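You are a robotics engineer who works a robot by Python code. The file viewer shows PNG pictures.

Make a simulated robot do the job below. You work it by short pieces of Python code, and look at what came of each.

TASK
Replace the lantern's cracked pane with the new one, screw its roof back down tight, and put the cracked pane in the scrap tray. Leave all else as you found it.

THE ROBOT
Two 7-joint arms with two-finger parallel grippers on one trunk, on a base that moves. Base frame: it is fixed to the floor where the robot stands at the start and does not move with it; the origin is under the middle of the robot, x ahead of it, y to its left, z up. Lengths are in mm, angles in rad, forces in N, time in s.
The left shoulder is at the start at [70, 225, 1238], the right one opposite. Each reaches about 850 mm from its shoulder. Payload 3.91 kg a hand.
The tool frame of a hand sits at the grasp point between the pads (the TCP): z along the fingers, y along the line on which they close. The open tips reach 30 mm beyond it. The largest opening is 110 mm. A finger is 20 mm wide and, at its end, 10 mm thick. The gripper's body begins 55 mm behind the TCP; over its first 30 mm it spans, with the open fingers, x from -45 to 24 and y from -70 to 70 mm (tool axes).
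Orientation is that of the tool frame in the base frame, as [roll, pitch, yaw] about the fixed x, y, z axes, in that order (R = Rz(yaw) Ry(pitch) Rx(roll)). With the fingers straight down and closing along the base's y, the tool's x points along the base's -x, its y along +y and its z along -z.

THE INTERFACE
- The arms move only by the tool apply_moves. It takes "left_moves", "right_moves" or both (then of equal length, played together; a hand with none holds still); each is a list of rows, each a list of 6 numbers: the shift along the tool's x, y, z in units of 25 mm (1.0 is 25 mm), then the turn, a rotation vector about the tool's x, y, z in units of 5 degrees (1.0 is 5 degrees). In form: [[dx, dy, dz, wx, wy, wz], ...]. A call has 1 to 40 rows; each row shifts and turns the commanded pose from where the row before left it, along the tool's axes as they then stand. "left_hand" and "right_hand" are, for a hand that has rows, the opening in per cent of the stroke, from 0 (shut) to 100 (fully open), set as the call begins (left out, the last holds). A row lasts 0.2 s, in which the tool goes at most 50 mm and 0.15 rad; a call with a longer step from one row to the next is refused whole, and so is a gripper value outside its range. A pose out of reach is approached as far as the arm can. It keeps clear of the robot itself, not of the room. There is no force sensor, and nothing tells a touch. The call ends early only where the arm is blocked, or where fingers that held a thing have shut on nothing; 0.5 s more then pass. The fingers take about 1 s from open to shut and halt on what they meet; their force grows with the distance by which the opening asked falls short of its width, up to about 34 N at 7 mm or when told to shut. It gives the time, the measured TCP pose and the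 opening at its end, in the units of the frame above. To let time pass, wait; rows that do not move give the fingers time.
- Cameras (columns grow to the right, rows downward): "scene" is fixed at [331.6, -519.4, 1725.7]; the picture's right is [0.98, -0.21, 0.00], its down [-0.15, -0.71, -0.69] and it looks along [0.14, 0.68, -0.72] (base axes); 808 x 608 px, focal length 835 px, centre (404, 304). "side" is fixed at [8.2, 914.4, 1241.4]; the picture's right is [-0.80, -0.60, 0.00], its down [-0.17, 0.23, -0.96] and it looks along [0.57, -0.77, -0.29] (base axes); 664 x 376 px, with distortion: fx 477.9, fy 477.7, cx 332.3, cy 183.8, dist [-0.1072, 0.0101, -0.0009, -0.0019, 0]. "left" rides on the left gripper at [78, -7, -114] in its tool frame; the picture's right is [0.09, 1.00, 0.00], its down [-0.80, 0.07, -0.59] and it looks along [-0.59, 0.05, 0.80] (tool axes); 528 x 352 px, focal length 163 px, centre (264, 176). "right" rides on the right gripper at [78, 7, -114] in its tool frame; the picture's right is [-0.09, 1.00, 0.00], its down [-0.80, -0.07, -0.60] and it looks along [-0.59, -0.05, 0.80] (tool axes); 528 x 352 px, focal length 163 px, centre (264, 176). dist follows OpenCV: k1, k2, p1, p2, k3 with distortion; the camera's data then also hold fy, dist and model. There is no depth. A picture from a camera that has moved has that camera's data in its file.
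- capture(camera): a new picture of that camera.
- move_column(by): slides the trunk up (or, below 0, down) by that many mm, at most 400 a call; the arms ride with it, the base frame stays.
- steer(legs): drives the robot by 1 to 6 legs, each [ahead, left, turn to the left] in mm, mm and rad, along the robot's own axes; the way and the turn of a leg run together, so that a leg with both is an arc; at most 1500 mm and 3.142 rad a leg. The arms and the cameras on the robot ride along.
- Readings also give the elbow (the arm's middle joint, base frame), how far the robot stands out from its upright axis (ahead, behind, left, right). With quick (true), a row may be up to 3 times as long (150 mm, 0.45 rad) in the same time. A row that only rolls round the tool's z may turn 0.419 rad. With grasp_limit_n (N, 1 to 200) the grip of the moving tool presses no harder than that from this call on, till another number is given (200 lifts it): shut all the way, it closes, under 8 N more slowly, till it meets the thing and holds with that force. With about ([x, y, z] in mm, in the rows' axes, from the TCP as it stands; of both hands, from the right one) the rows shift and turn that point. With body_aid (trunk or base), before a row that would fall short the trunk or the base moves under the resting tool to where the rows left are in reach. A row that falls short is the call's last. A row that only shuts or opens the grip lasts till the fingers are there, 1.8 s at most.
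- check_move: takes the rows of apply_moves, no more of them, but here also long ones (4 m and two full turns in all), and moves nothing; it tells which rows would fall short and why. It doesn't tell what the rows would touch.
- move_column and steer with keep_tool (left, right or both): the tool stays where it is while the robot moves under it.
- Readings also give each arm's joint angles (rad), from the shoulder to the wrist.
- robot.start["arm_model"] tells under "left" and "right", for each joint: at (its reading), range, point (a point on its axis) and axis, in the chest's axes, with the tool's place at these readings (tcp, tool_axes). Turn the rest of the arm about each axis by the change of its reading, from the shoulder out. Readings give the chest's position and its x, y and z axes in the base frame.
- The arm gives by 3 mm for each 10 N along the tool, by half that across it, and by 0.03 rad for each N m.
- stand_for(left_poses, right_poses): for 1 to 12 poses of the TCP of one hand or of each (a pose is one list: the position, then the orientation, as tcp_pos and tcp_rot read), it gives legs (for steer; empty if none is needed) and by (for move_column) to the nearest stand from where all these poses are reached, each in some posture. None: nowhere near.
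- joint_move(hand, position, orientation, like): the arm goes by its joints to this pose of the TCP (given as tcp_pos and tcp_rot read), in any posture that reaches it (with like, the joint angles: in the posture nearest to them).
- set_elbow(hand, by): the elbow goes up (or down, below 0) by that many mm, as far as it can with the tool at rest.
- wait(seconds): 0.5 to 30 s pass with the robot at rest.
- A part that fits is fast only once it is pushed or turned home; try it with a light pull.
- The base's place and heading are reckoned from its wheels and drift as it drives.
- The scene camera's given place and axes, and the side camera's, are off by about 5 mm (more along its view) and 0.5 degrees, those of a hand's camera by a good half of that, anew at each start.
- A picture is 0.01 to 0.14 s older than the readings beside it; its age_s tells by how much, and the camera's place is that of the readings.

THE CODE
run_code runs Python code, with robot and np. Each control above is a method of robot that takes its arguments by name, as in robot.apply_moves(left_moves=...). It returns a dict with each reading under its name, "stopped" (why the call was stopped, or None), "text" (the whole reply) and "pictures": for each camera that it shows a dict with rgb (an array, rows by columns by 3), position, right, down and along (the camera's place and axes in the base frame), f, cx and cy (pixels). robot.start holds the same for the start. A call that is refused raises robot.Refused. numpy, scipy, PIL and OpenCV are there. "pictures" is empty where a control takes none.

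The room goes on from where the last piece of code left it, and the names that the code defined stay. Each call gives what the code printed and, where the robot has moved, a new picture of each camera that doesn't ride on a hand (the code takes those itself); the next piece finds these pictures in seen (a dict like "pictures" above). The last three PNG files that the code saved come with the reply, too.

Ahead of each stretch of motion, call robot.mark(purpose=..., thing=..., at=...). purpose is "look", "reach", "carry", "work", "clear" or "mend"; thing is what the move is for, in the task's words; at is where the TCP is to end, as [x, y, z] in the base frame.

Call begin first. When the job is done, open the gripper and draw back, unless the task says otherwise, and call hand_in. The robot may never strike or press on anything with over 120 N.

Request:
begin()

```text
The code runs in /workdir/runs/start0.
time_s: 0.0
left_tcp_pos: [305.0, 44.1, 1143.0]
left_tcp_rot: [3.141, -0.002, 3.139]
left_width: 110.2
left_joint angles: [2.361, 0.459, -1.66, 2.241, -1.306, 0.712, -2.866]
left_elbow: [268.1, 338.3, 1431.0]
right_tcp_pos: [377.6, -337.6, 1069.6]
right_tcp_rot: [3.141, -0.002, -3.14]
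right_width: 109.8
right_joint angles: [-0.276, 2.047, 0.405, 2.168, -1.374, 0.424, 2.372]
right_elbow: [129.8, -489.1, 1373.3]
trunk travel left (down, up): [-733.0, 207.0]
robot x, y, heading: [0.0, 1.9, -0.0]
stands out: [430.0, 265.0, 400.0, 570.0]
chest position: [3.6, -2.2, 1236.7]
chest axes: [[1.0, 0.0, -0.003], [0.0, 1.0, 0.0012], [0.003, -0.0012, 1.0]]
at 0 s; pictures: scene, side
```

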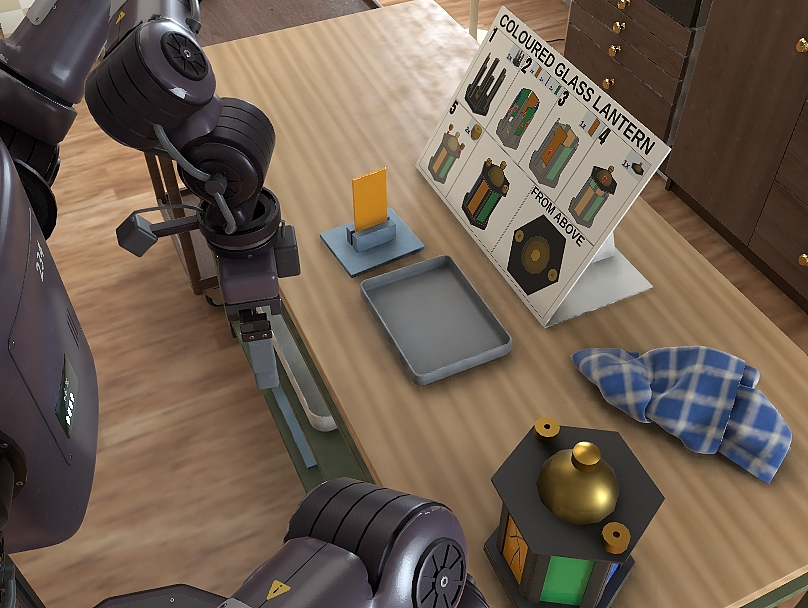

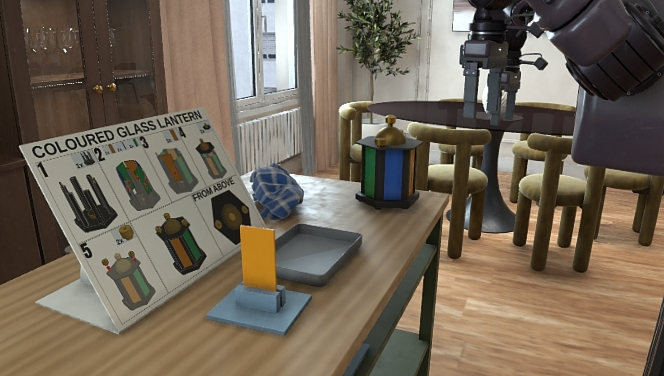

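```python
from PIL import Image
import cv2, os
print(robot.start.keys())
print(robot.start['text'])
P={}
for c in ['scene','side','left','right']:
    r=robot.capture(camera=c)
    P[c]=r['pictures'][c]
    print(c,{k:v for k,v in P[c].items() if k!='rgb'})
def crop(p,box,s,name):
    im=Image.fromarray(p['rgb']).crop(box)
    im=im.resize((int(im.width*s),int(im.height*s)),Image.LANCZOS); im.save(name)
crop(P['scene'],(400,0,690,340),4,'card.png')
crop(P['scene'],(460,390,690,608),5,'lantern.png')
Image.fromarray(np.vstack([P['left']['rgb'],P['right']['rgb']])).resize((1056,1408),Image.LANCZOS).save('hands.png')
print(robot.start['arm_model'])
```

```text
dict_keys(['stopped', 'text', 'time_s', 'left_tcp_pos', 'left_tcp_rot', 'left_width', 'left_joint angles', 'left_elbow', 'right_tcp_pos', 'right_tcp_rot', 'right_width', 'right_joint angles', 'right_elbow', 'trunk travel left (down, up)', 'robot x, y, heading', 'stands out', 'chest position', 'chest axes', 'pictures', 'arm_model'])
time_s: 0.0
left_tcp_pos: [305.0, 44.1, 1143.0]
left_tcp_rot: [3.141, -0.002, 3.139]
left_width: 110.2
left_joint angles: [2.361, 0.459, -1.66, 2.241, -1.306, 0.712, -2.866]
left_elbow: [268.1, 338.3, 1431.0]
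right_tcp_pos: [377.6, -337.6, 1069.6]
right_tcp_rot: [3.141, -0.002, -3.14]
right_width: 109.8
right_joint angles: [-0.276, 2.047, 0.405, 2.168, -1.374, 0.424, 2.372]
right_elbow: [129.8, -489.1, 1373.3]
trunk travel left (down, up): [-733.0, 207.0]
robot x, y, heading: [0.0, 1.9, -0.0]
stands out: [430.0, 265.0, 400.0, 570.0]
chest position: [3.6, -2.2, 1236.7]
chest axes: [[1.0, 0.0, -0.003], [0.0, 1.0, 0.0012], [0.003, -0.0012, 1.0]]
scene {'position': array([ 331.6, -519.4, 1725.7]), 'right': array([ 0.9787, -0.2052,  0.    ]), 'down': array([-0.1485, -0.7082, -0.6902]), 'along': array([ 0.1416,  0.6755, -0.7236]), 'f': 835.2, 'cx': 404.0, 'cy': 304.0, 'age_s': 0.022}
side {'position': array([   8.2,  914.4, 1241.4]), 'right': array([-0.8021, -0.5972,  0.    ]), 'down': array([-0.1704,  0.2288, -0.9584]), 'along': array([ 0.5724, -0.7688, -0.2853]), 'f': 477.9, 'cx': 332.3, 'cy': 183.8, 'fy': 477.7, 'dist': array([-0.1072,  0.0101, -0.0009, -0.0019,  0.    ]), 'model': 'radial', 'age_s': 0.022}
left {'position': array([ 224.5,   37.8, 1258. ]), 'right': array([-0.0878,  0.9961,  0.0016]), 'down': array([0.8023, 0.0699, 0.5928]), 'along': array([ 0.5904,  0.0534, -0.8054]), 'f': 162.7, 'cx': 264.0, 'cy': 176.0, 'age_s': 0.032}
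right {'position': array([ 298.2, -332. , 1184. ]), 'right': array([8.850e-02, 9.961e-01, 8.000e-04]), 'down': array([ 0.8006, -0.0716,  0.5949]), 'along': array([ 0.5926, -0.052 , -0.8038]), 'f': 162.7, 'cx': 264.0, 'cy': 176.0, 'age_s': 0.03}
{'left': {'at': [2.36091, 0.45955, -1.66051, 2.24118, -1.3062, 0.71279, -2.86635], 'range': [[-1.15192, 2.96706], [-0.40143, 2.56563], [-2.56563, 2.56563], [0.03491, 2.51327], [-1.46608, 1.46608], [-2.00713, 2.00713], [-3.00197, 3.00197]], 'point': [[66.3, 156.5, 0.2], [66.3, 226.5, 0.1], [122.9, 266.5, 57.5], [262.4, 342.0, 196.6], [249.0, 59.9, 153.3], [296.4, 46.5, 96.7], [296.7, 46.5, 41.7]], 'axis': [[0.0, -1.0, 0.0012], [-0.7126, 0.0009, 0.7016], [-0.6288, -0.4443, -0.6381], [0.6818, 0.0794, -0.7272], [-0.7249, 0.2063, -0.6572], [0.2727, 0.9621, 0.0012], [-0.0045, 0.0001, 1.0]], 'slides': [False, False, False, False, False, False, False], 'tcp': [297.3, 46.5, -93.3], 'tool_axes': [[-1.0, 0.0009, -0.0045], [0.0009, 1.0, -0.0001], [0.0045, -0.0001, -1.0]]}, 'right': {'at': [-0.27629, 2.04745, 0.40492, 2.167, -1.37445, 0.42464, 2.3726], 'range': [[-1.15192, 2.96706], [-0.40143, 2.56563], [-2.56563, 2.56563], [0.03491, 2.51327], [-1.46608, 1.46608], [-2.00713, 2.00713], [-3.00197, 3.00197]], 'point': [[66.3, -153.5, 0.6], [66.3, -223.5, 0.7], [77.4, -303.4, 40.5], [123.0, -486.2, 135.3], [347.2, -314.1, 93.7], [369.8, -335.8, 25.5], [370.1, -335.8, -29.5]], 'axis': [[0.0, -1.0, 0.0012], [-0.9629, 0.0003, 0.2698], [0.1238, -0.888, 0.4429], [-0.159, 0.4228, 0.8922], [0.6524, -0.6332, 0.4164], [0.6957, 0.7183, 0.0023], [0.0051, -0.0017, -1.0]], 'slides': [False, False, False, False, False, False, False], 'tcp': [370.7, -336.1, -164.5], 'tool_axes': [[-1.0, 0.0004, -0.0051], [0.0004, 1.0, -0.0017], [0.0051, -0.0017, -1.0]]}}
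at 0 s; pictures: card.png, lantern.png, hands.png
```

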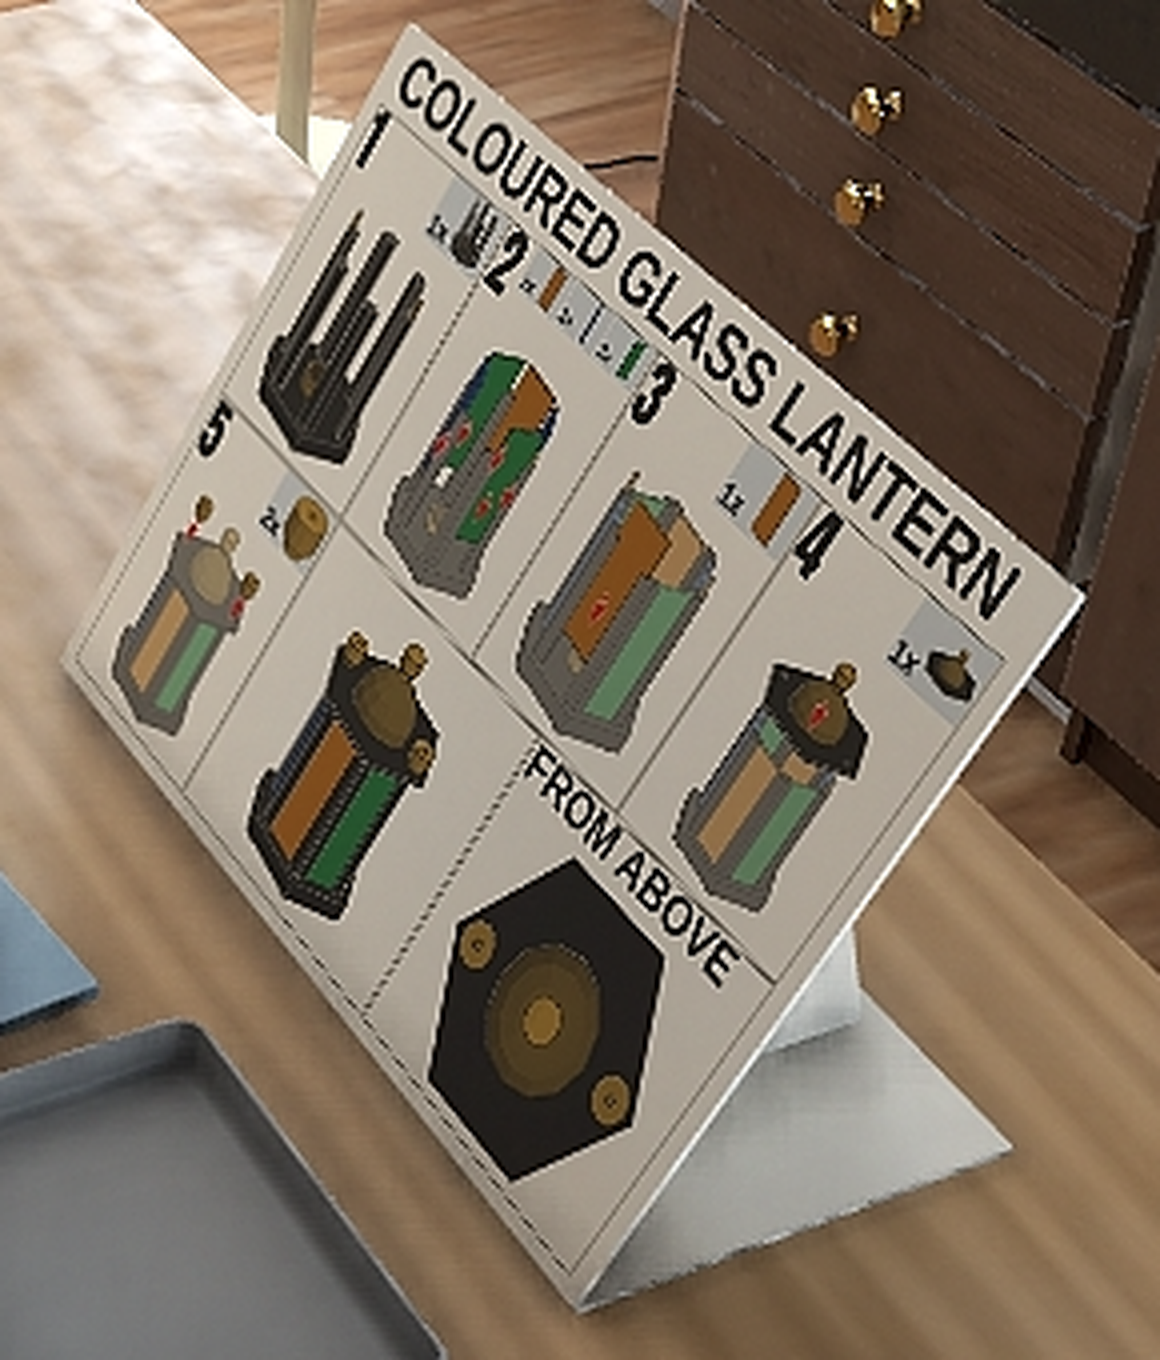

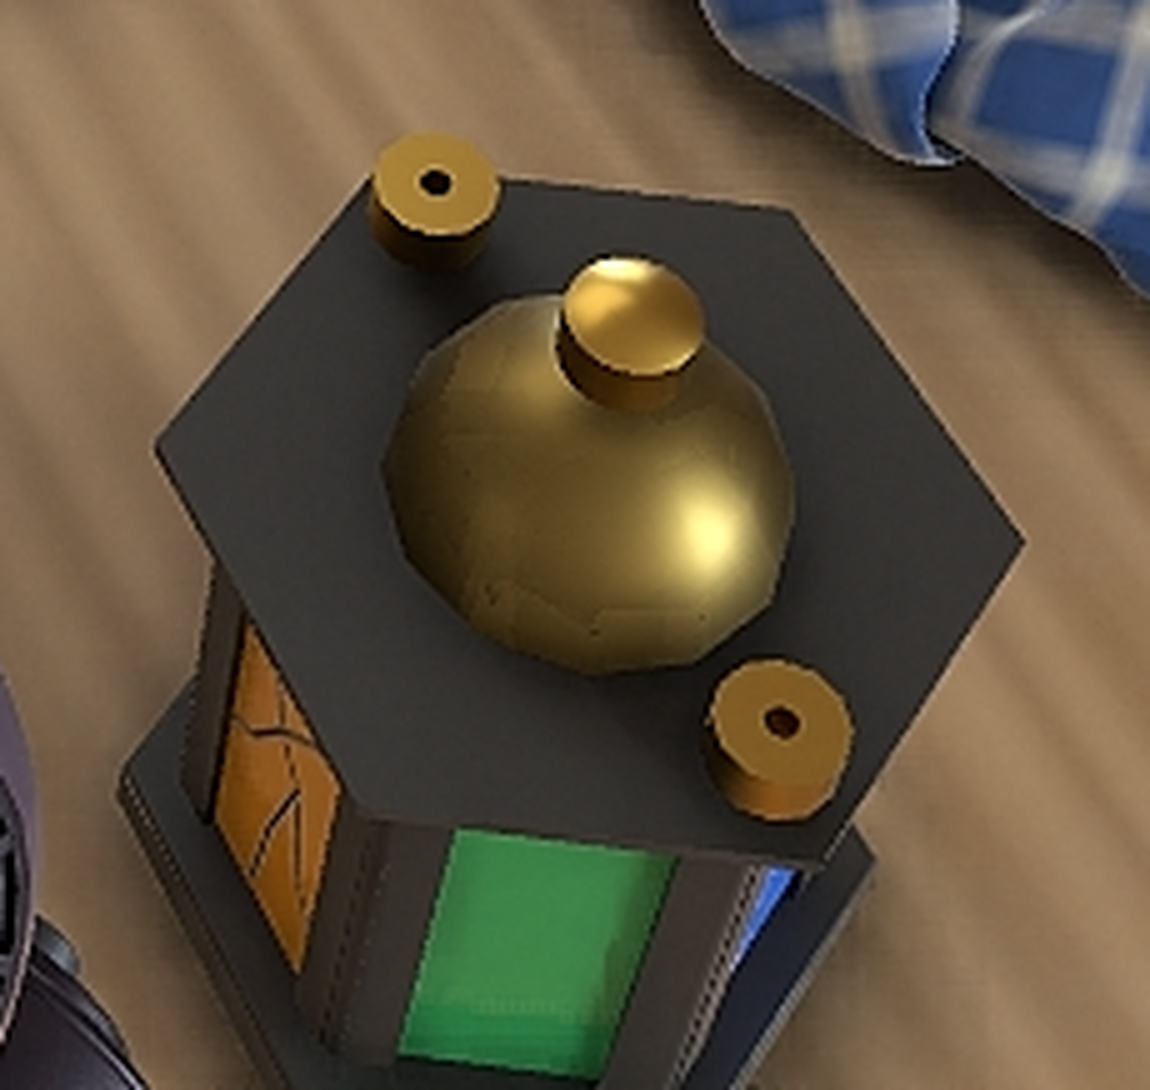

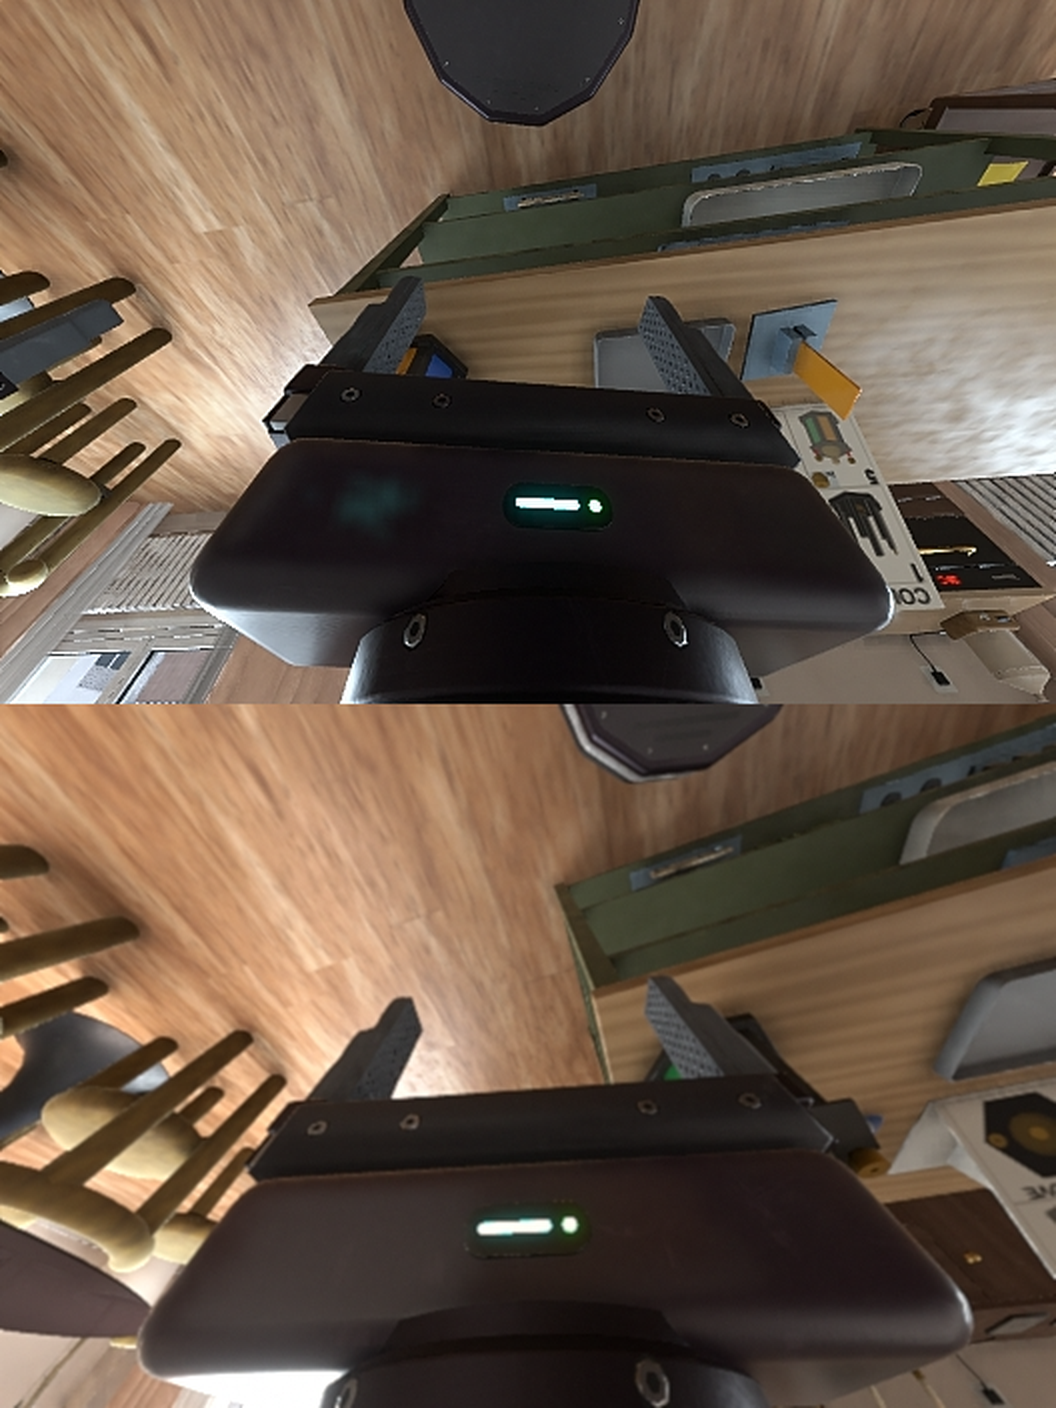

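```python
def cap(c,n=1):
    ps=[robot.capture(camera=c)['pictures'][c] for i in range(n)]
    p=dict(ps[-1]); p['rgb']=np.clip(np.mean([q['rgb'].astype(float) for q in ps],0)+.5,0,255).astype(np.uint8)
    return p
for c in ['scene','side']:
    P[c]=cap(c,6)
P0=dict(P)
from PIL import ImageDraw
def zoom(p,box,s,name=None,grid=10,marks=None,gam=1.0,lines=None):
    a=p['rgb']
    if gam!=1: a=(255*(a/255.)**gam).astype(np.uint8)
    im=Image.fromarray(a).crop(box)
    im=im.resize((int(im.width*s),int(im.height*s)),Image.BICUBIC)
    d=ImageDraw.Draw(im)
    def T(u,v): return ((u+.5-box[0])*s,(v+.5-box[1])*s)
    if grid:
        for u in range((box[0]//grid+1)*grid,box[2],grid):
            x=T(u,0)[0]; d.line([(x,0),(x,8)],fill=(255,255,0)); d.text((x+2,8),str(u),fill=(255,255,0))
        for v in range((box[1]//grid+1)*grid,box[3],grid):
            y=T(0,v)[1]; d.line([(0,y),(8,y)],fill=(255,255,0)); d.text((10,y-5),str(v),fill=(255,255,0))
    if marks is not None:
        for m in marks:
            x,y=T(m[0],m[1]); d.line([(x-5,y),(x+5,y)],fill=(255,0,0)); d.line([(x,y-5),(x,y+5)],fill=(255,0,0))
    if lines is not None:
        for L in lines:
            d.line([T(*q) for q in L],fill=(0,255,255))
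    if name: im.save(name)
    return im
zoom(P['side'],(345,105,435,220),10,'a.png',gam=.7)
zoom(P['side'],(195,215,375,345),6,'b.png')
zoom(P['scene'],(310,155,440,285),8,'c.png')
```

```text
at 0 s; pictures: a.png, b.png, c.png
```

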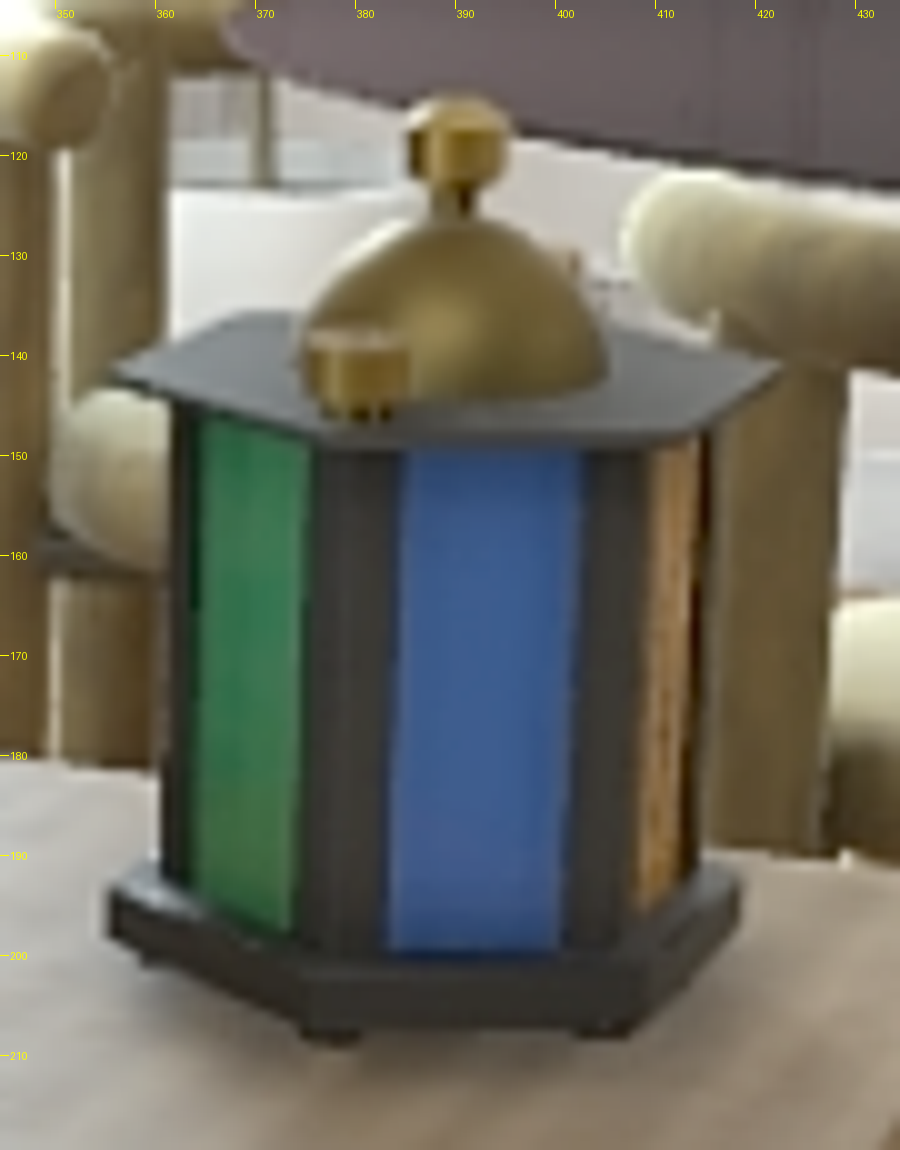

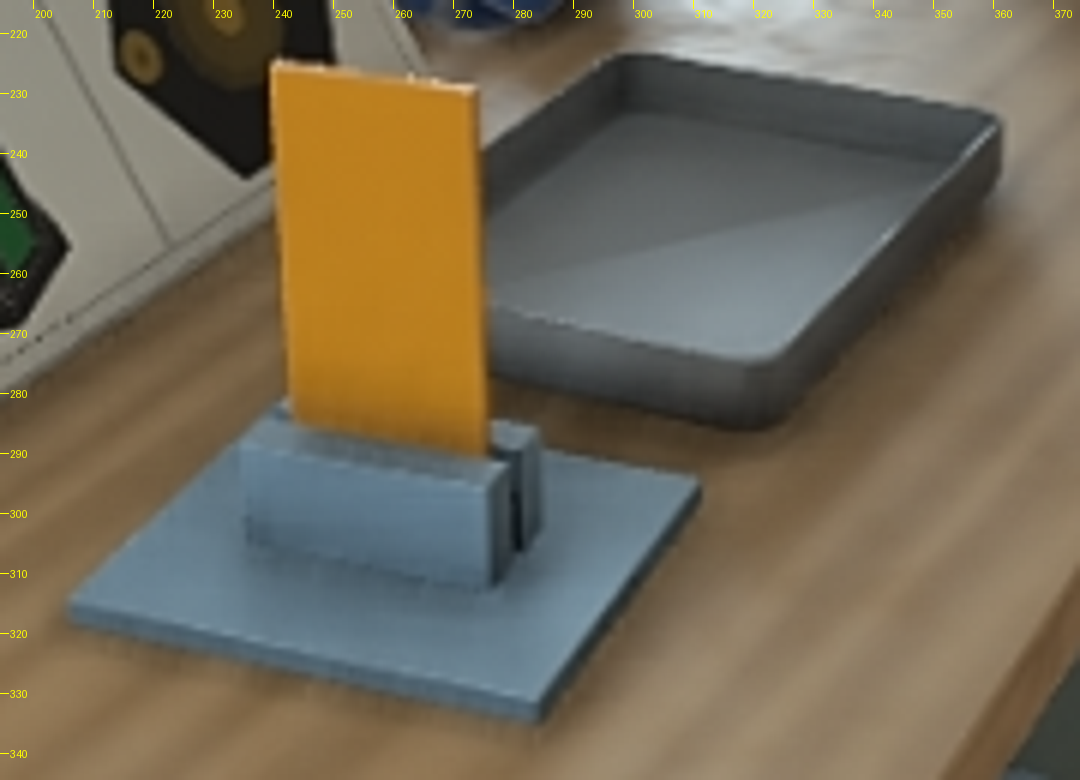

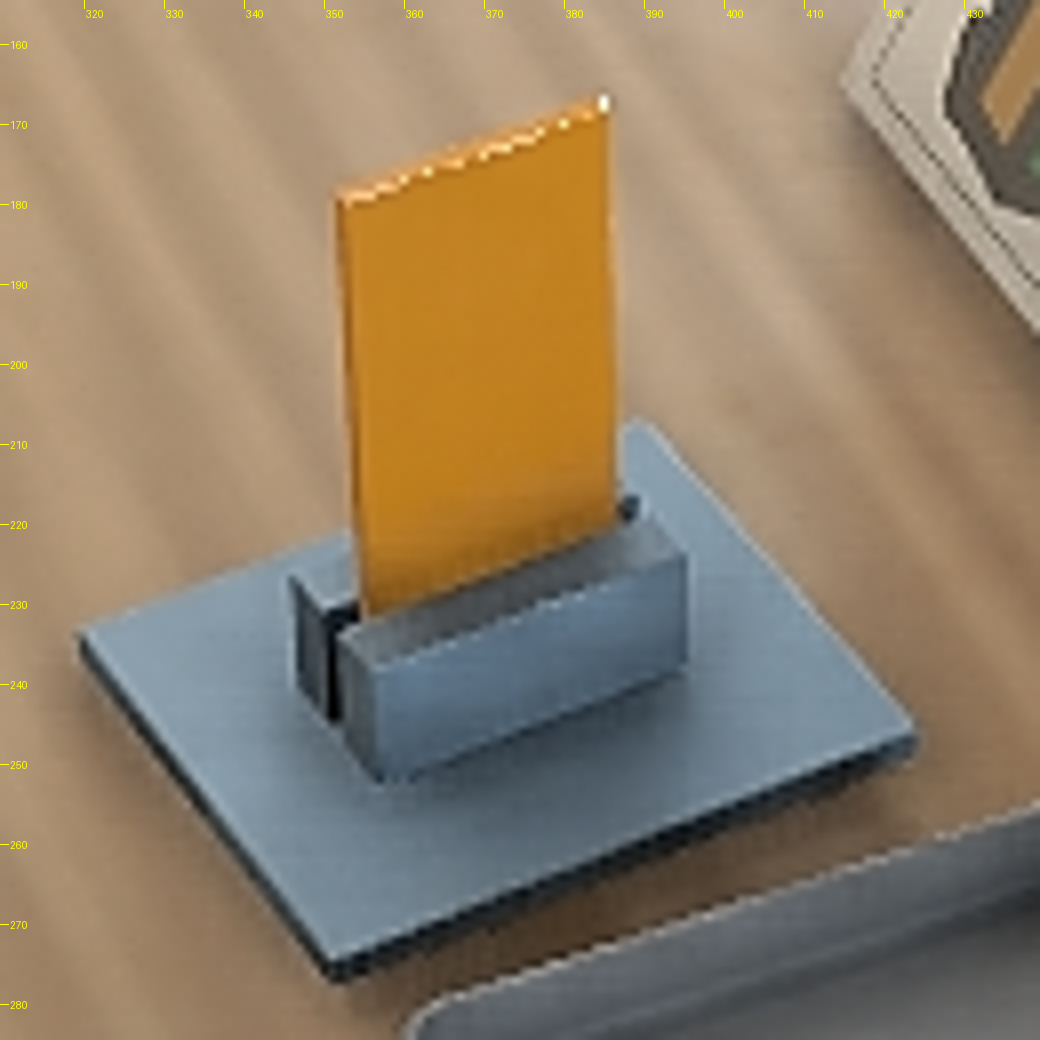

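```python
from scipy.spatial.transform import Rotation as Rot
from scipy.optimize import least_squares
np.set_printoptions(precision=2,suppress=True,linewidth=150)
def Rc(p):
    M=np.array([p['right'],p['down'],p['along']],float)
    U,_,Vt=np.linalg.svd(M); return U@Vt
def proj(p,X):
    X=np.asarray(X,float); c=(X-p['position'])@Rc(p).T
    x=c[...,0]/c[...,2]; y=c[...,1]/c[...,2]
    if 'dist' in p:
        k1,k2,p1,p2,k3=p['dist']; r2=x*x+y*y; k=1+k1*r2+k2*r2**2+k3*r2**3
        x,y=x*k+2*p1*x*y+p2*(r2+2*x*x), y*k+p1*(r2+2*y*y)+2*p2*x*y
    return np.stack([p['f']*x+p['cx']-.5,p.get('fy',p['f'])*y+p['cy']-.5],-1)
def ray(p,uv):
    x=(uv[0]+.5-p['cx'])/p['f']; y=(uv[1]+.5-p['cy'])/p.get('fy',p['f'])
    if 'dist' in p:
        x,y=cv2.undistortPoints(np.array([[[x,y]]]),np.eye(3),np.array(p['dist']))[0,0]
    d=Rc(p).T@np.array([x,y,1]); return d/np.linalg.norm(d)
def onz(p,uv,z):
    d=ray(p,uv); return p['position']+d*(z-p['position'][2])/d[2]
def tri(obs):
    A=np.zeros((3,3)); b=np.zeros(3)
    for p,uv in obs:
        d=ray(p,uv); M=np.eye(3)-np.outer(d,d); A+=M; b+=M@p['position']
    X=np.linalg.solve(A,b)
    return X,[proj(p,X)-uv for p,uv in obs]
def U(x,y,box,s): return np.array([x/s+box[0]-.5,y/s+box[1]-.5])
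sL=lambda x,y:U(x,y,(460,390),5); dL=lambda x,y:U(x,y,(345,105),10)
sP=lambda x,y:U(x,y,(310,155),8); dP=lambda x,y:U(x,y,(195,215),6)
pairs={'paneTL':(sP(337,194),dP(478,88)),'paneTR':(sP(608,98),dP(272,62)),
 'baseA':(sP(77,635),dP(540,706)),'baseB':(sP(335,962),dP(702,479)),'baseC':(sP(642,418),dP(68,600)),
 'blk':(sP(289,574),dP(489,484)),'blk2':(sP(375,668),dP(541,429)),
 'nutA':(sL(436,182),dL(358,336)),'knob':(sL(633,314),dL(459,108)),
 'roofW':(sL(155,445),dL(688,428)),'roofSW':(sL(360,808),dL(785,367)),'roofNE':(sL(792,210),dL(108,370)),'roofN':(sL(378,170),dL(318,436)),'roofE':(sL(1025,540),dL(245,313))}
for k,(a,b) in pairs.items():
    print(k,*tri([(P['scene'],a),(P['side'],b)]))
src=np.float32([[503,6],[671,149],[546,327],[415,166]]); dst=np.float32([[0,0],[1500,0],[1500,1100],[0,1100]])
H=cv2.getPerspectiveTransform(src,dst)
Image.fromarray(cv2.warpPerspective(P['scene']['rgb'],H,(1500,1100),flags=cv2.INTER_CUBIC)).save('a.png')
src=np.float32([[19,145],[202,107],[275,245],[118,334]])
H=cv2.getPerspectiveTransform(src,dst)
Image.fromarray(cv2.warpPerspective(P['side']['rgb'],H,(1500,1100),flags=cv2.INTER_CUBIC)).save('b.png')
```

```text
paneTL [459.28 443.85 976.49] [array([ 1.74, -2.19]), array([2.22, 1.66])]
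paneTR [512.57 462.19 976.28] [array([ 1.52, -2.2 ]), array([2.02, 1.67])]
baseA [408.07 484.12 843.83] [array([ 1.88, -1.75]), array([2.45, 1.48])]
baseB [442.85 379.92 845.79] [array([ 1.98, -1.82]), array([2.15, 1.26])]
baseC [530.39 525.33 845.99] [array([ 1.68, -2.12]), array([2.35, 1.75])]
blk [448.09 456.43 876.97] [array([ 2.05, -2.14]), array([2.57, 1.67])]
blk2 [459.08 426.22 876.17] [array([ 1.63, -1.68]), array([1.93, 1.25])]
nutA [ 582.28  -56.3  1018.01] [array([ 2.72, -2.77]), array([1.41, 0.89])]
knob [ 593.43 -121.89 1063.66] [array([ 3.35, -3.47]), array([1.53, 0.99])]
roofW [512.87 -93.93 998.75] [array([ 2.69, -2.31]), array([1.34, 0.67])]
roofSW [ 528.75 -177.54  998.24] [array([ 2.63, -2.21]), array([1.15, 0.55])]
roofNE [660.22 -65.5  998.37] [array([ 2.59, -2.88]), array([1.33, 0.94])]
roofN [579.57 -36.38 996.9 ] [array([ 3.34, -3.36]), array([1.81, 1.13])]
roofE [ 674.22 -150.06  998.93] [array([ 2.11, -2.24]), array([0.94, 0.64])]
at 0 s; pictures: a.png, b.png
```

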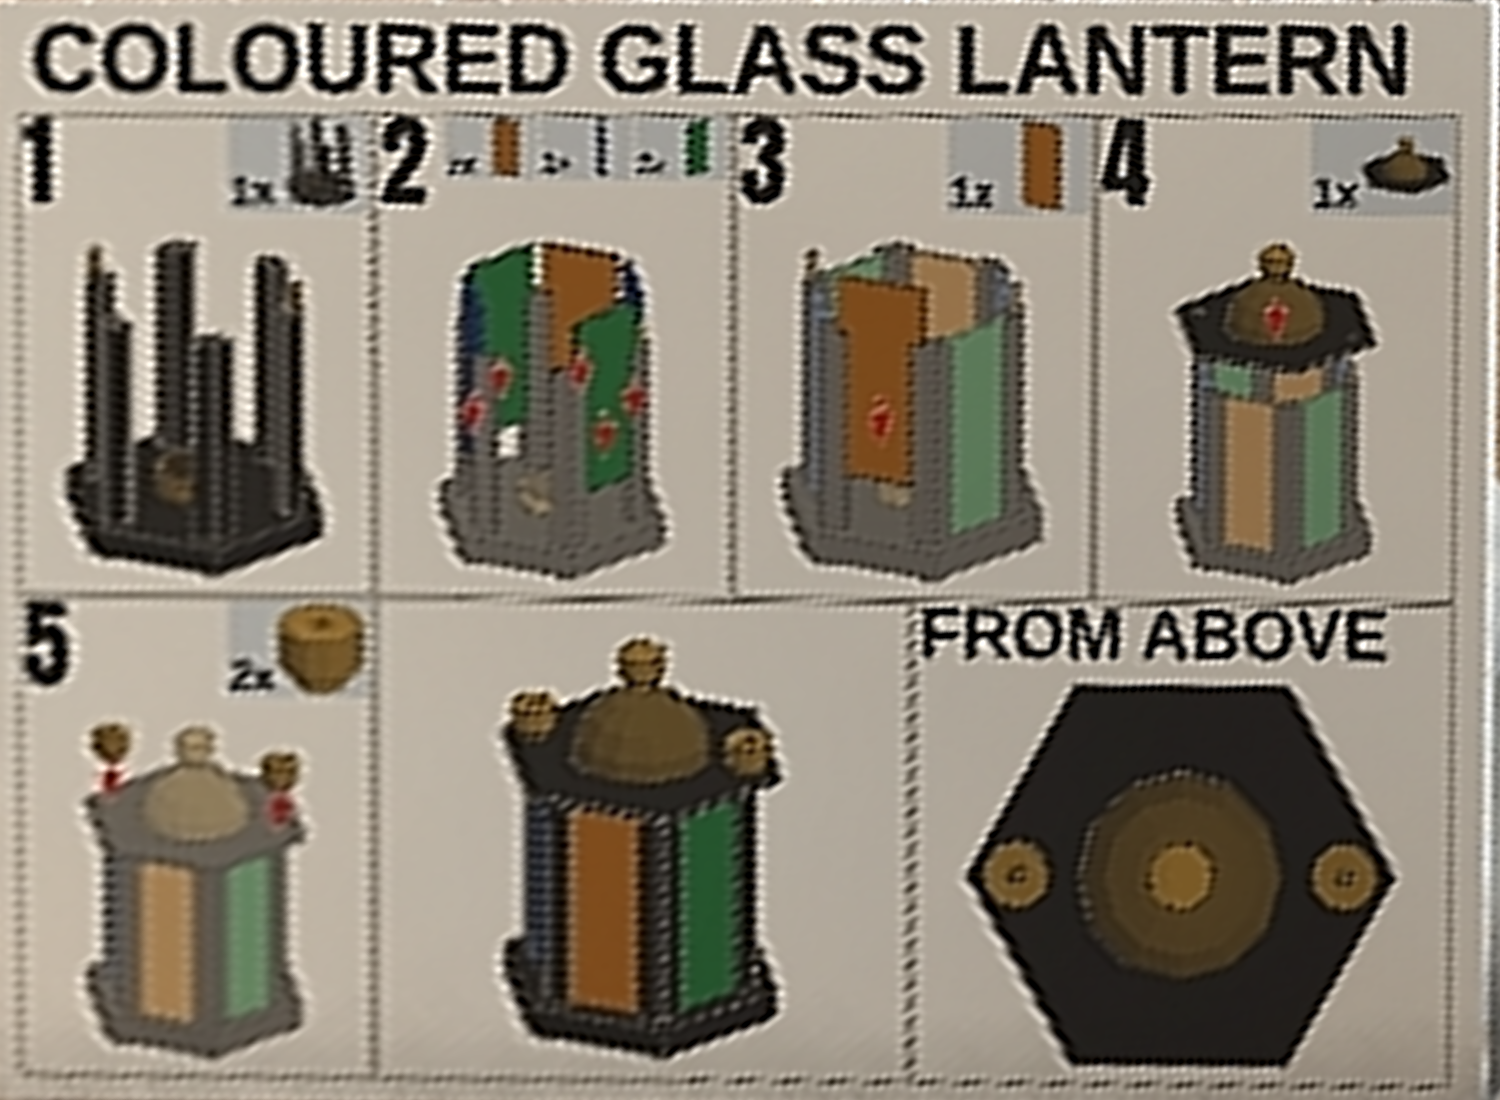

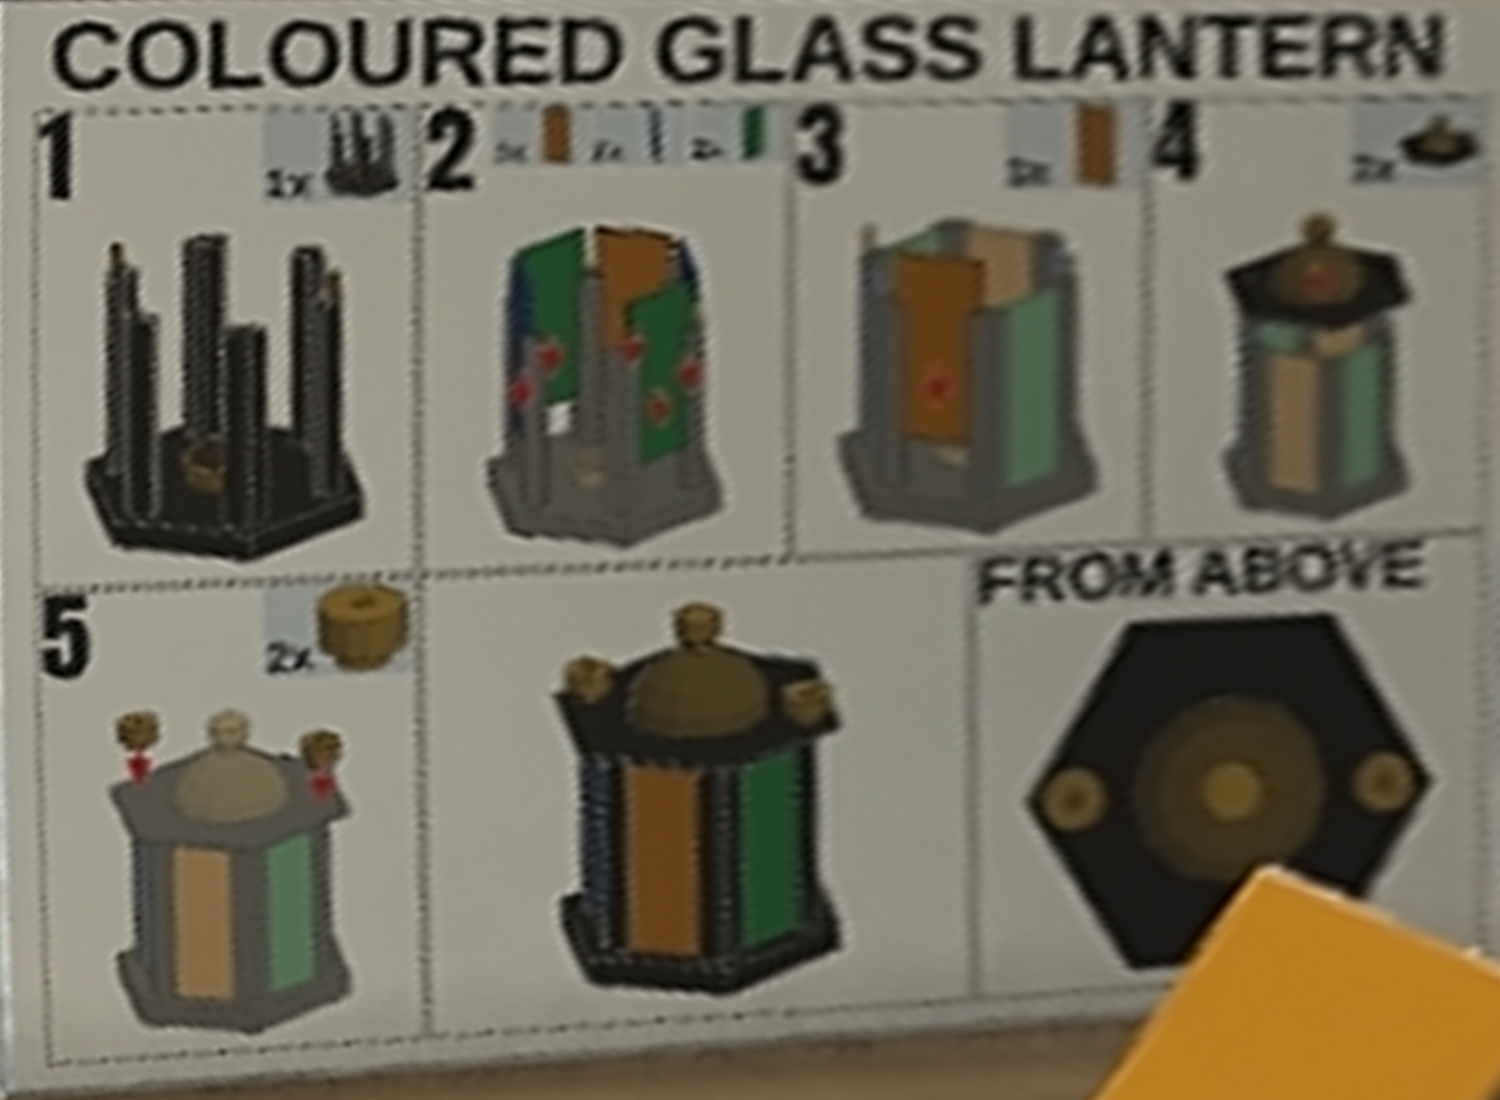

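```python
S=robot.capture(camera='scene')
def pose(r,h): return np.array(r[h+'_tcp_pos'],float),Rot.from_euler('xyz',r[h+'_tcp_rot']).as_matrix()
print({k:v for k,v in S.items() if k not in('pictures','text')})
def fingerlines(r,h):
    p,R=pose(r,h); w=r[h+'_width']/2; L=[]
    for s in(1,-1):
        L.append([p+R@np.array(q) for q in [(-10,s*w,30),(10,s*w,30),(10,s*(w+10),30),(-10,s*(w+10),30),(-10,s*w,30)]])
        L.append([p+R@np.array(q) for q in [(-10,s*w,30),(-10,s*w,-55),(10,s*w,-55),(10,s*w,30)]])
    return L
zoom(P['scene'],(200,250,320,410),7,'a.png',gam=.7,lines=[proj(P['scene'],l) for l in fingerlines(S,'left')])
zoom(P['side'],(445,20,555,135),9,'b.png',gam=.7,lines=[proj(P['side'],l) for l in fingerlines(S,'left')+fingerlines(S,'right')])
P['left']=cap('left',6);P['right']=cap('right',6);P0=dict(P); S0=S
a=zoom(P['left'],(140,120,440,220),5,gam=.7,lines=[proj(P['left'],l) for l in fingerlines(S,'left')])
b=zoom(P['right'],(140,120,440,220),5,gam=.7,lines=[proj(P['right'],l) for l in fingerlines(S,'right')])
Image.fromarray(np.vstack([a,b])).save('c.png')
```

```text
{'stopped': None, 'taken': ''}
Traceback (most recent call last):
  File "code4", line 11, in <module>
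    zoom(P['scene'],(200,250,320,410),7,'a.png',gam=.7,lines=[proj(P['scene'],l) for l in fingerlines(S,'left')])
                                                                                          ~~~~~~~~~~~^^^^^^^^^^
  File "code4", line 6, in fingerlines
    p,R=pose(r,h); w=r[h+'_width']/2; L=[]
        ~~~~^^^^^
  File "code4", line 3, in pose
    def pose(r,h): return np.array(r[h+'_tcp_pos'],float),Rot.from_euler('xyz',r[h+'_tcp_rot']).as_matrix()
                                   ~^^^^^^^^^^^^^^
KeyError: 'left_tcp_pos'
at 0 s; pictures: none, as the robot has not moved
```

```python
S=robot.start
zoom(P['scene'],(200,250,320,410),7,'a.png',gam=.7,lines=[proj(P['scene'],l) for l in fingerlines(S,'left')])
zoom(P['side'],(445,20,555,135),9,'b.png',gam=.7,lines=[proj(P['side'],l) for l in fingerlines(S,'left')+fingerlines(S,'right')])
P['left']=cap('left',6);P['right']=cap('right',6);P0=dict(P); S0=S
a=zoom(P['left'],(140,120,440,220),5,gam=.7,lines=[proj(P['left'],l) for l in fingerlines(S,'left')])
b=zoom(P['right'],(140,120,440,220),5,gam=.7,lines=[proj(P['right'],l) for l in fingerlines(S,'right')])
Image.fromarray(np.vstack([a,b])).save('c.png')
```

```text
at 0 s; pictures: a.png, b.png, c.png
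```

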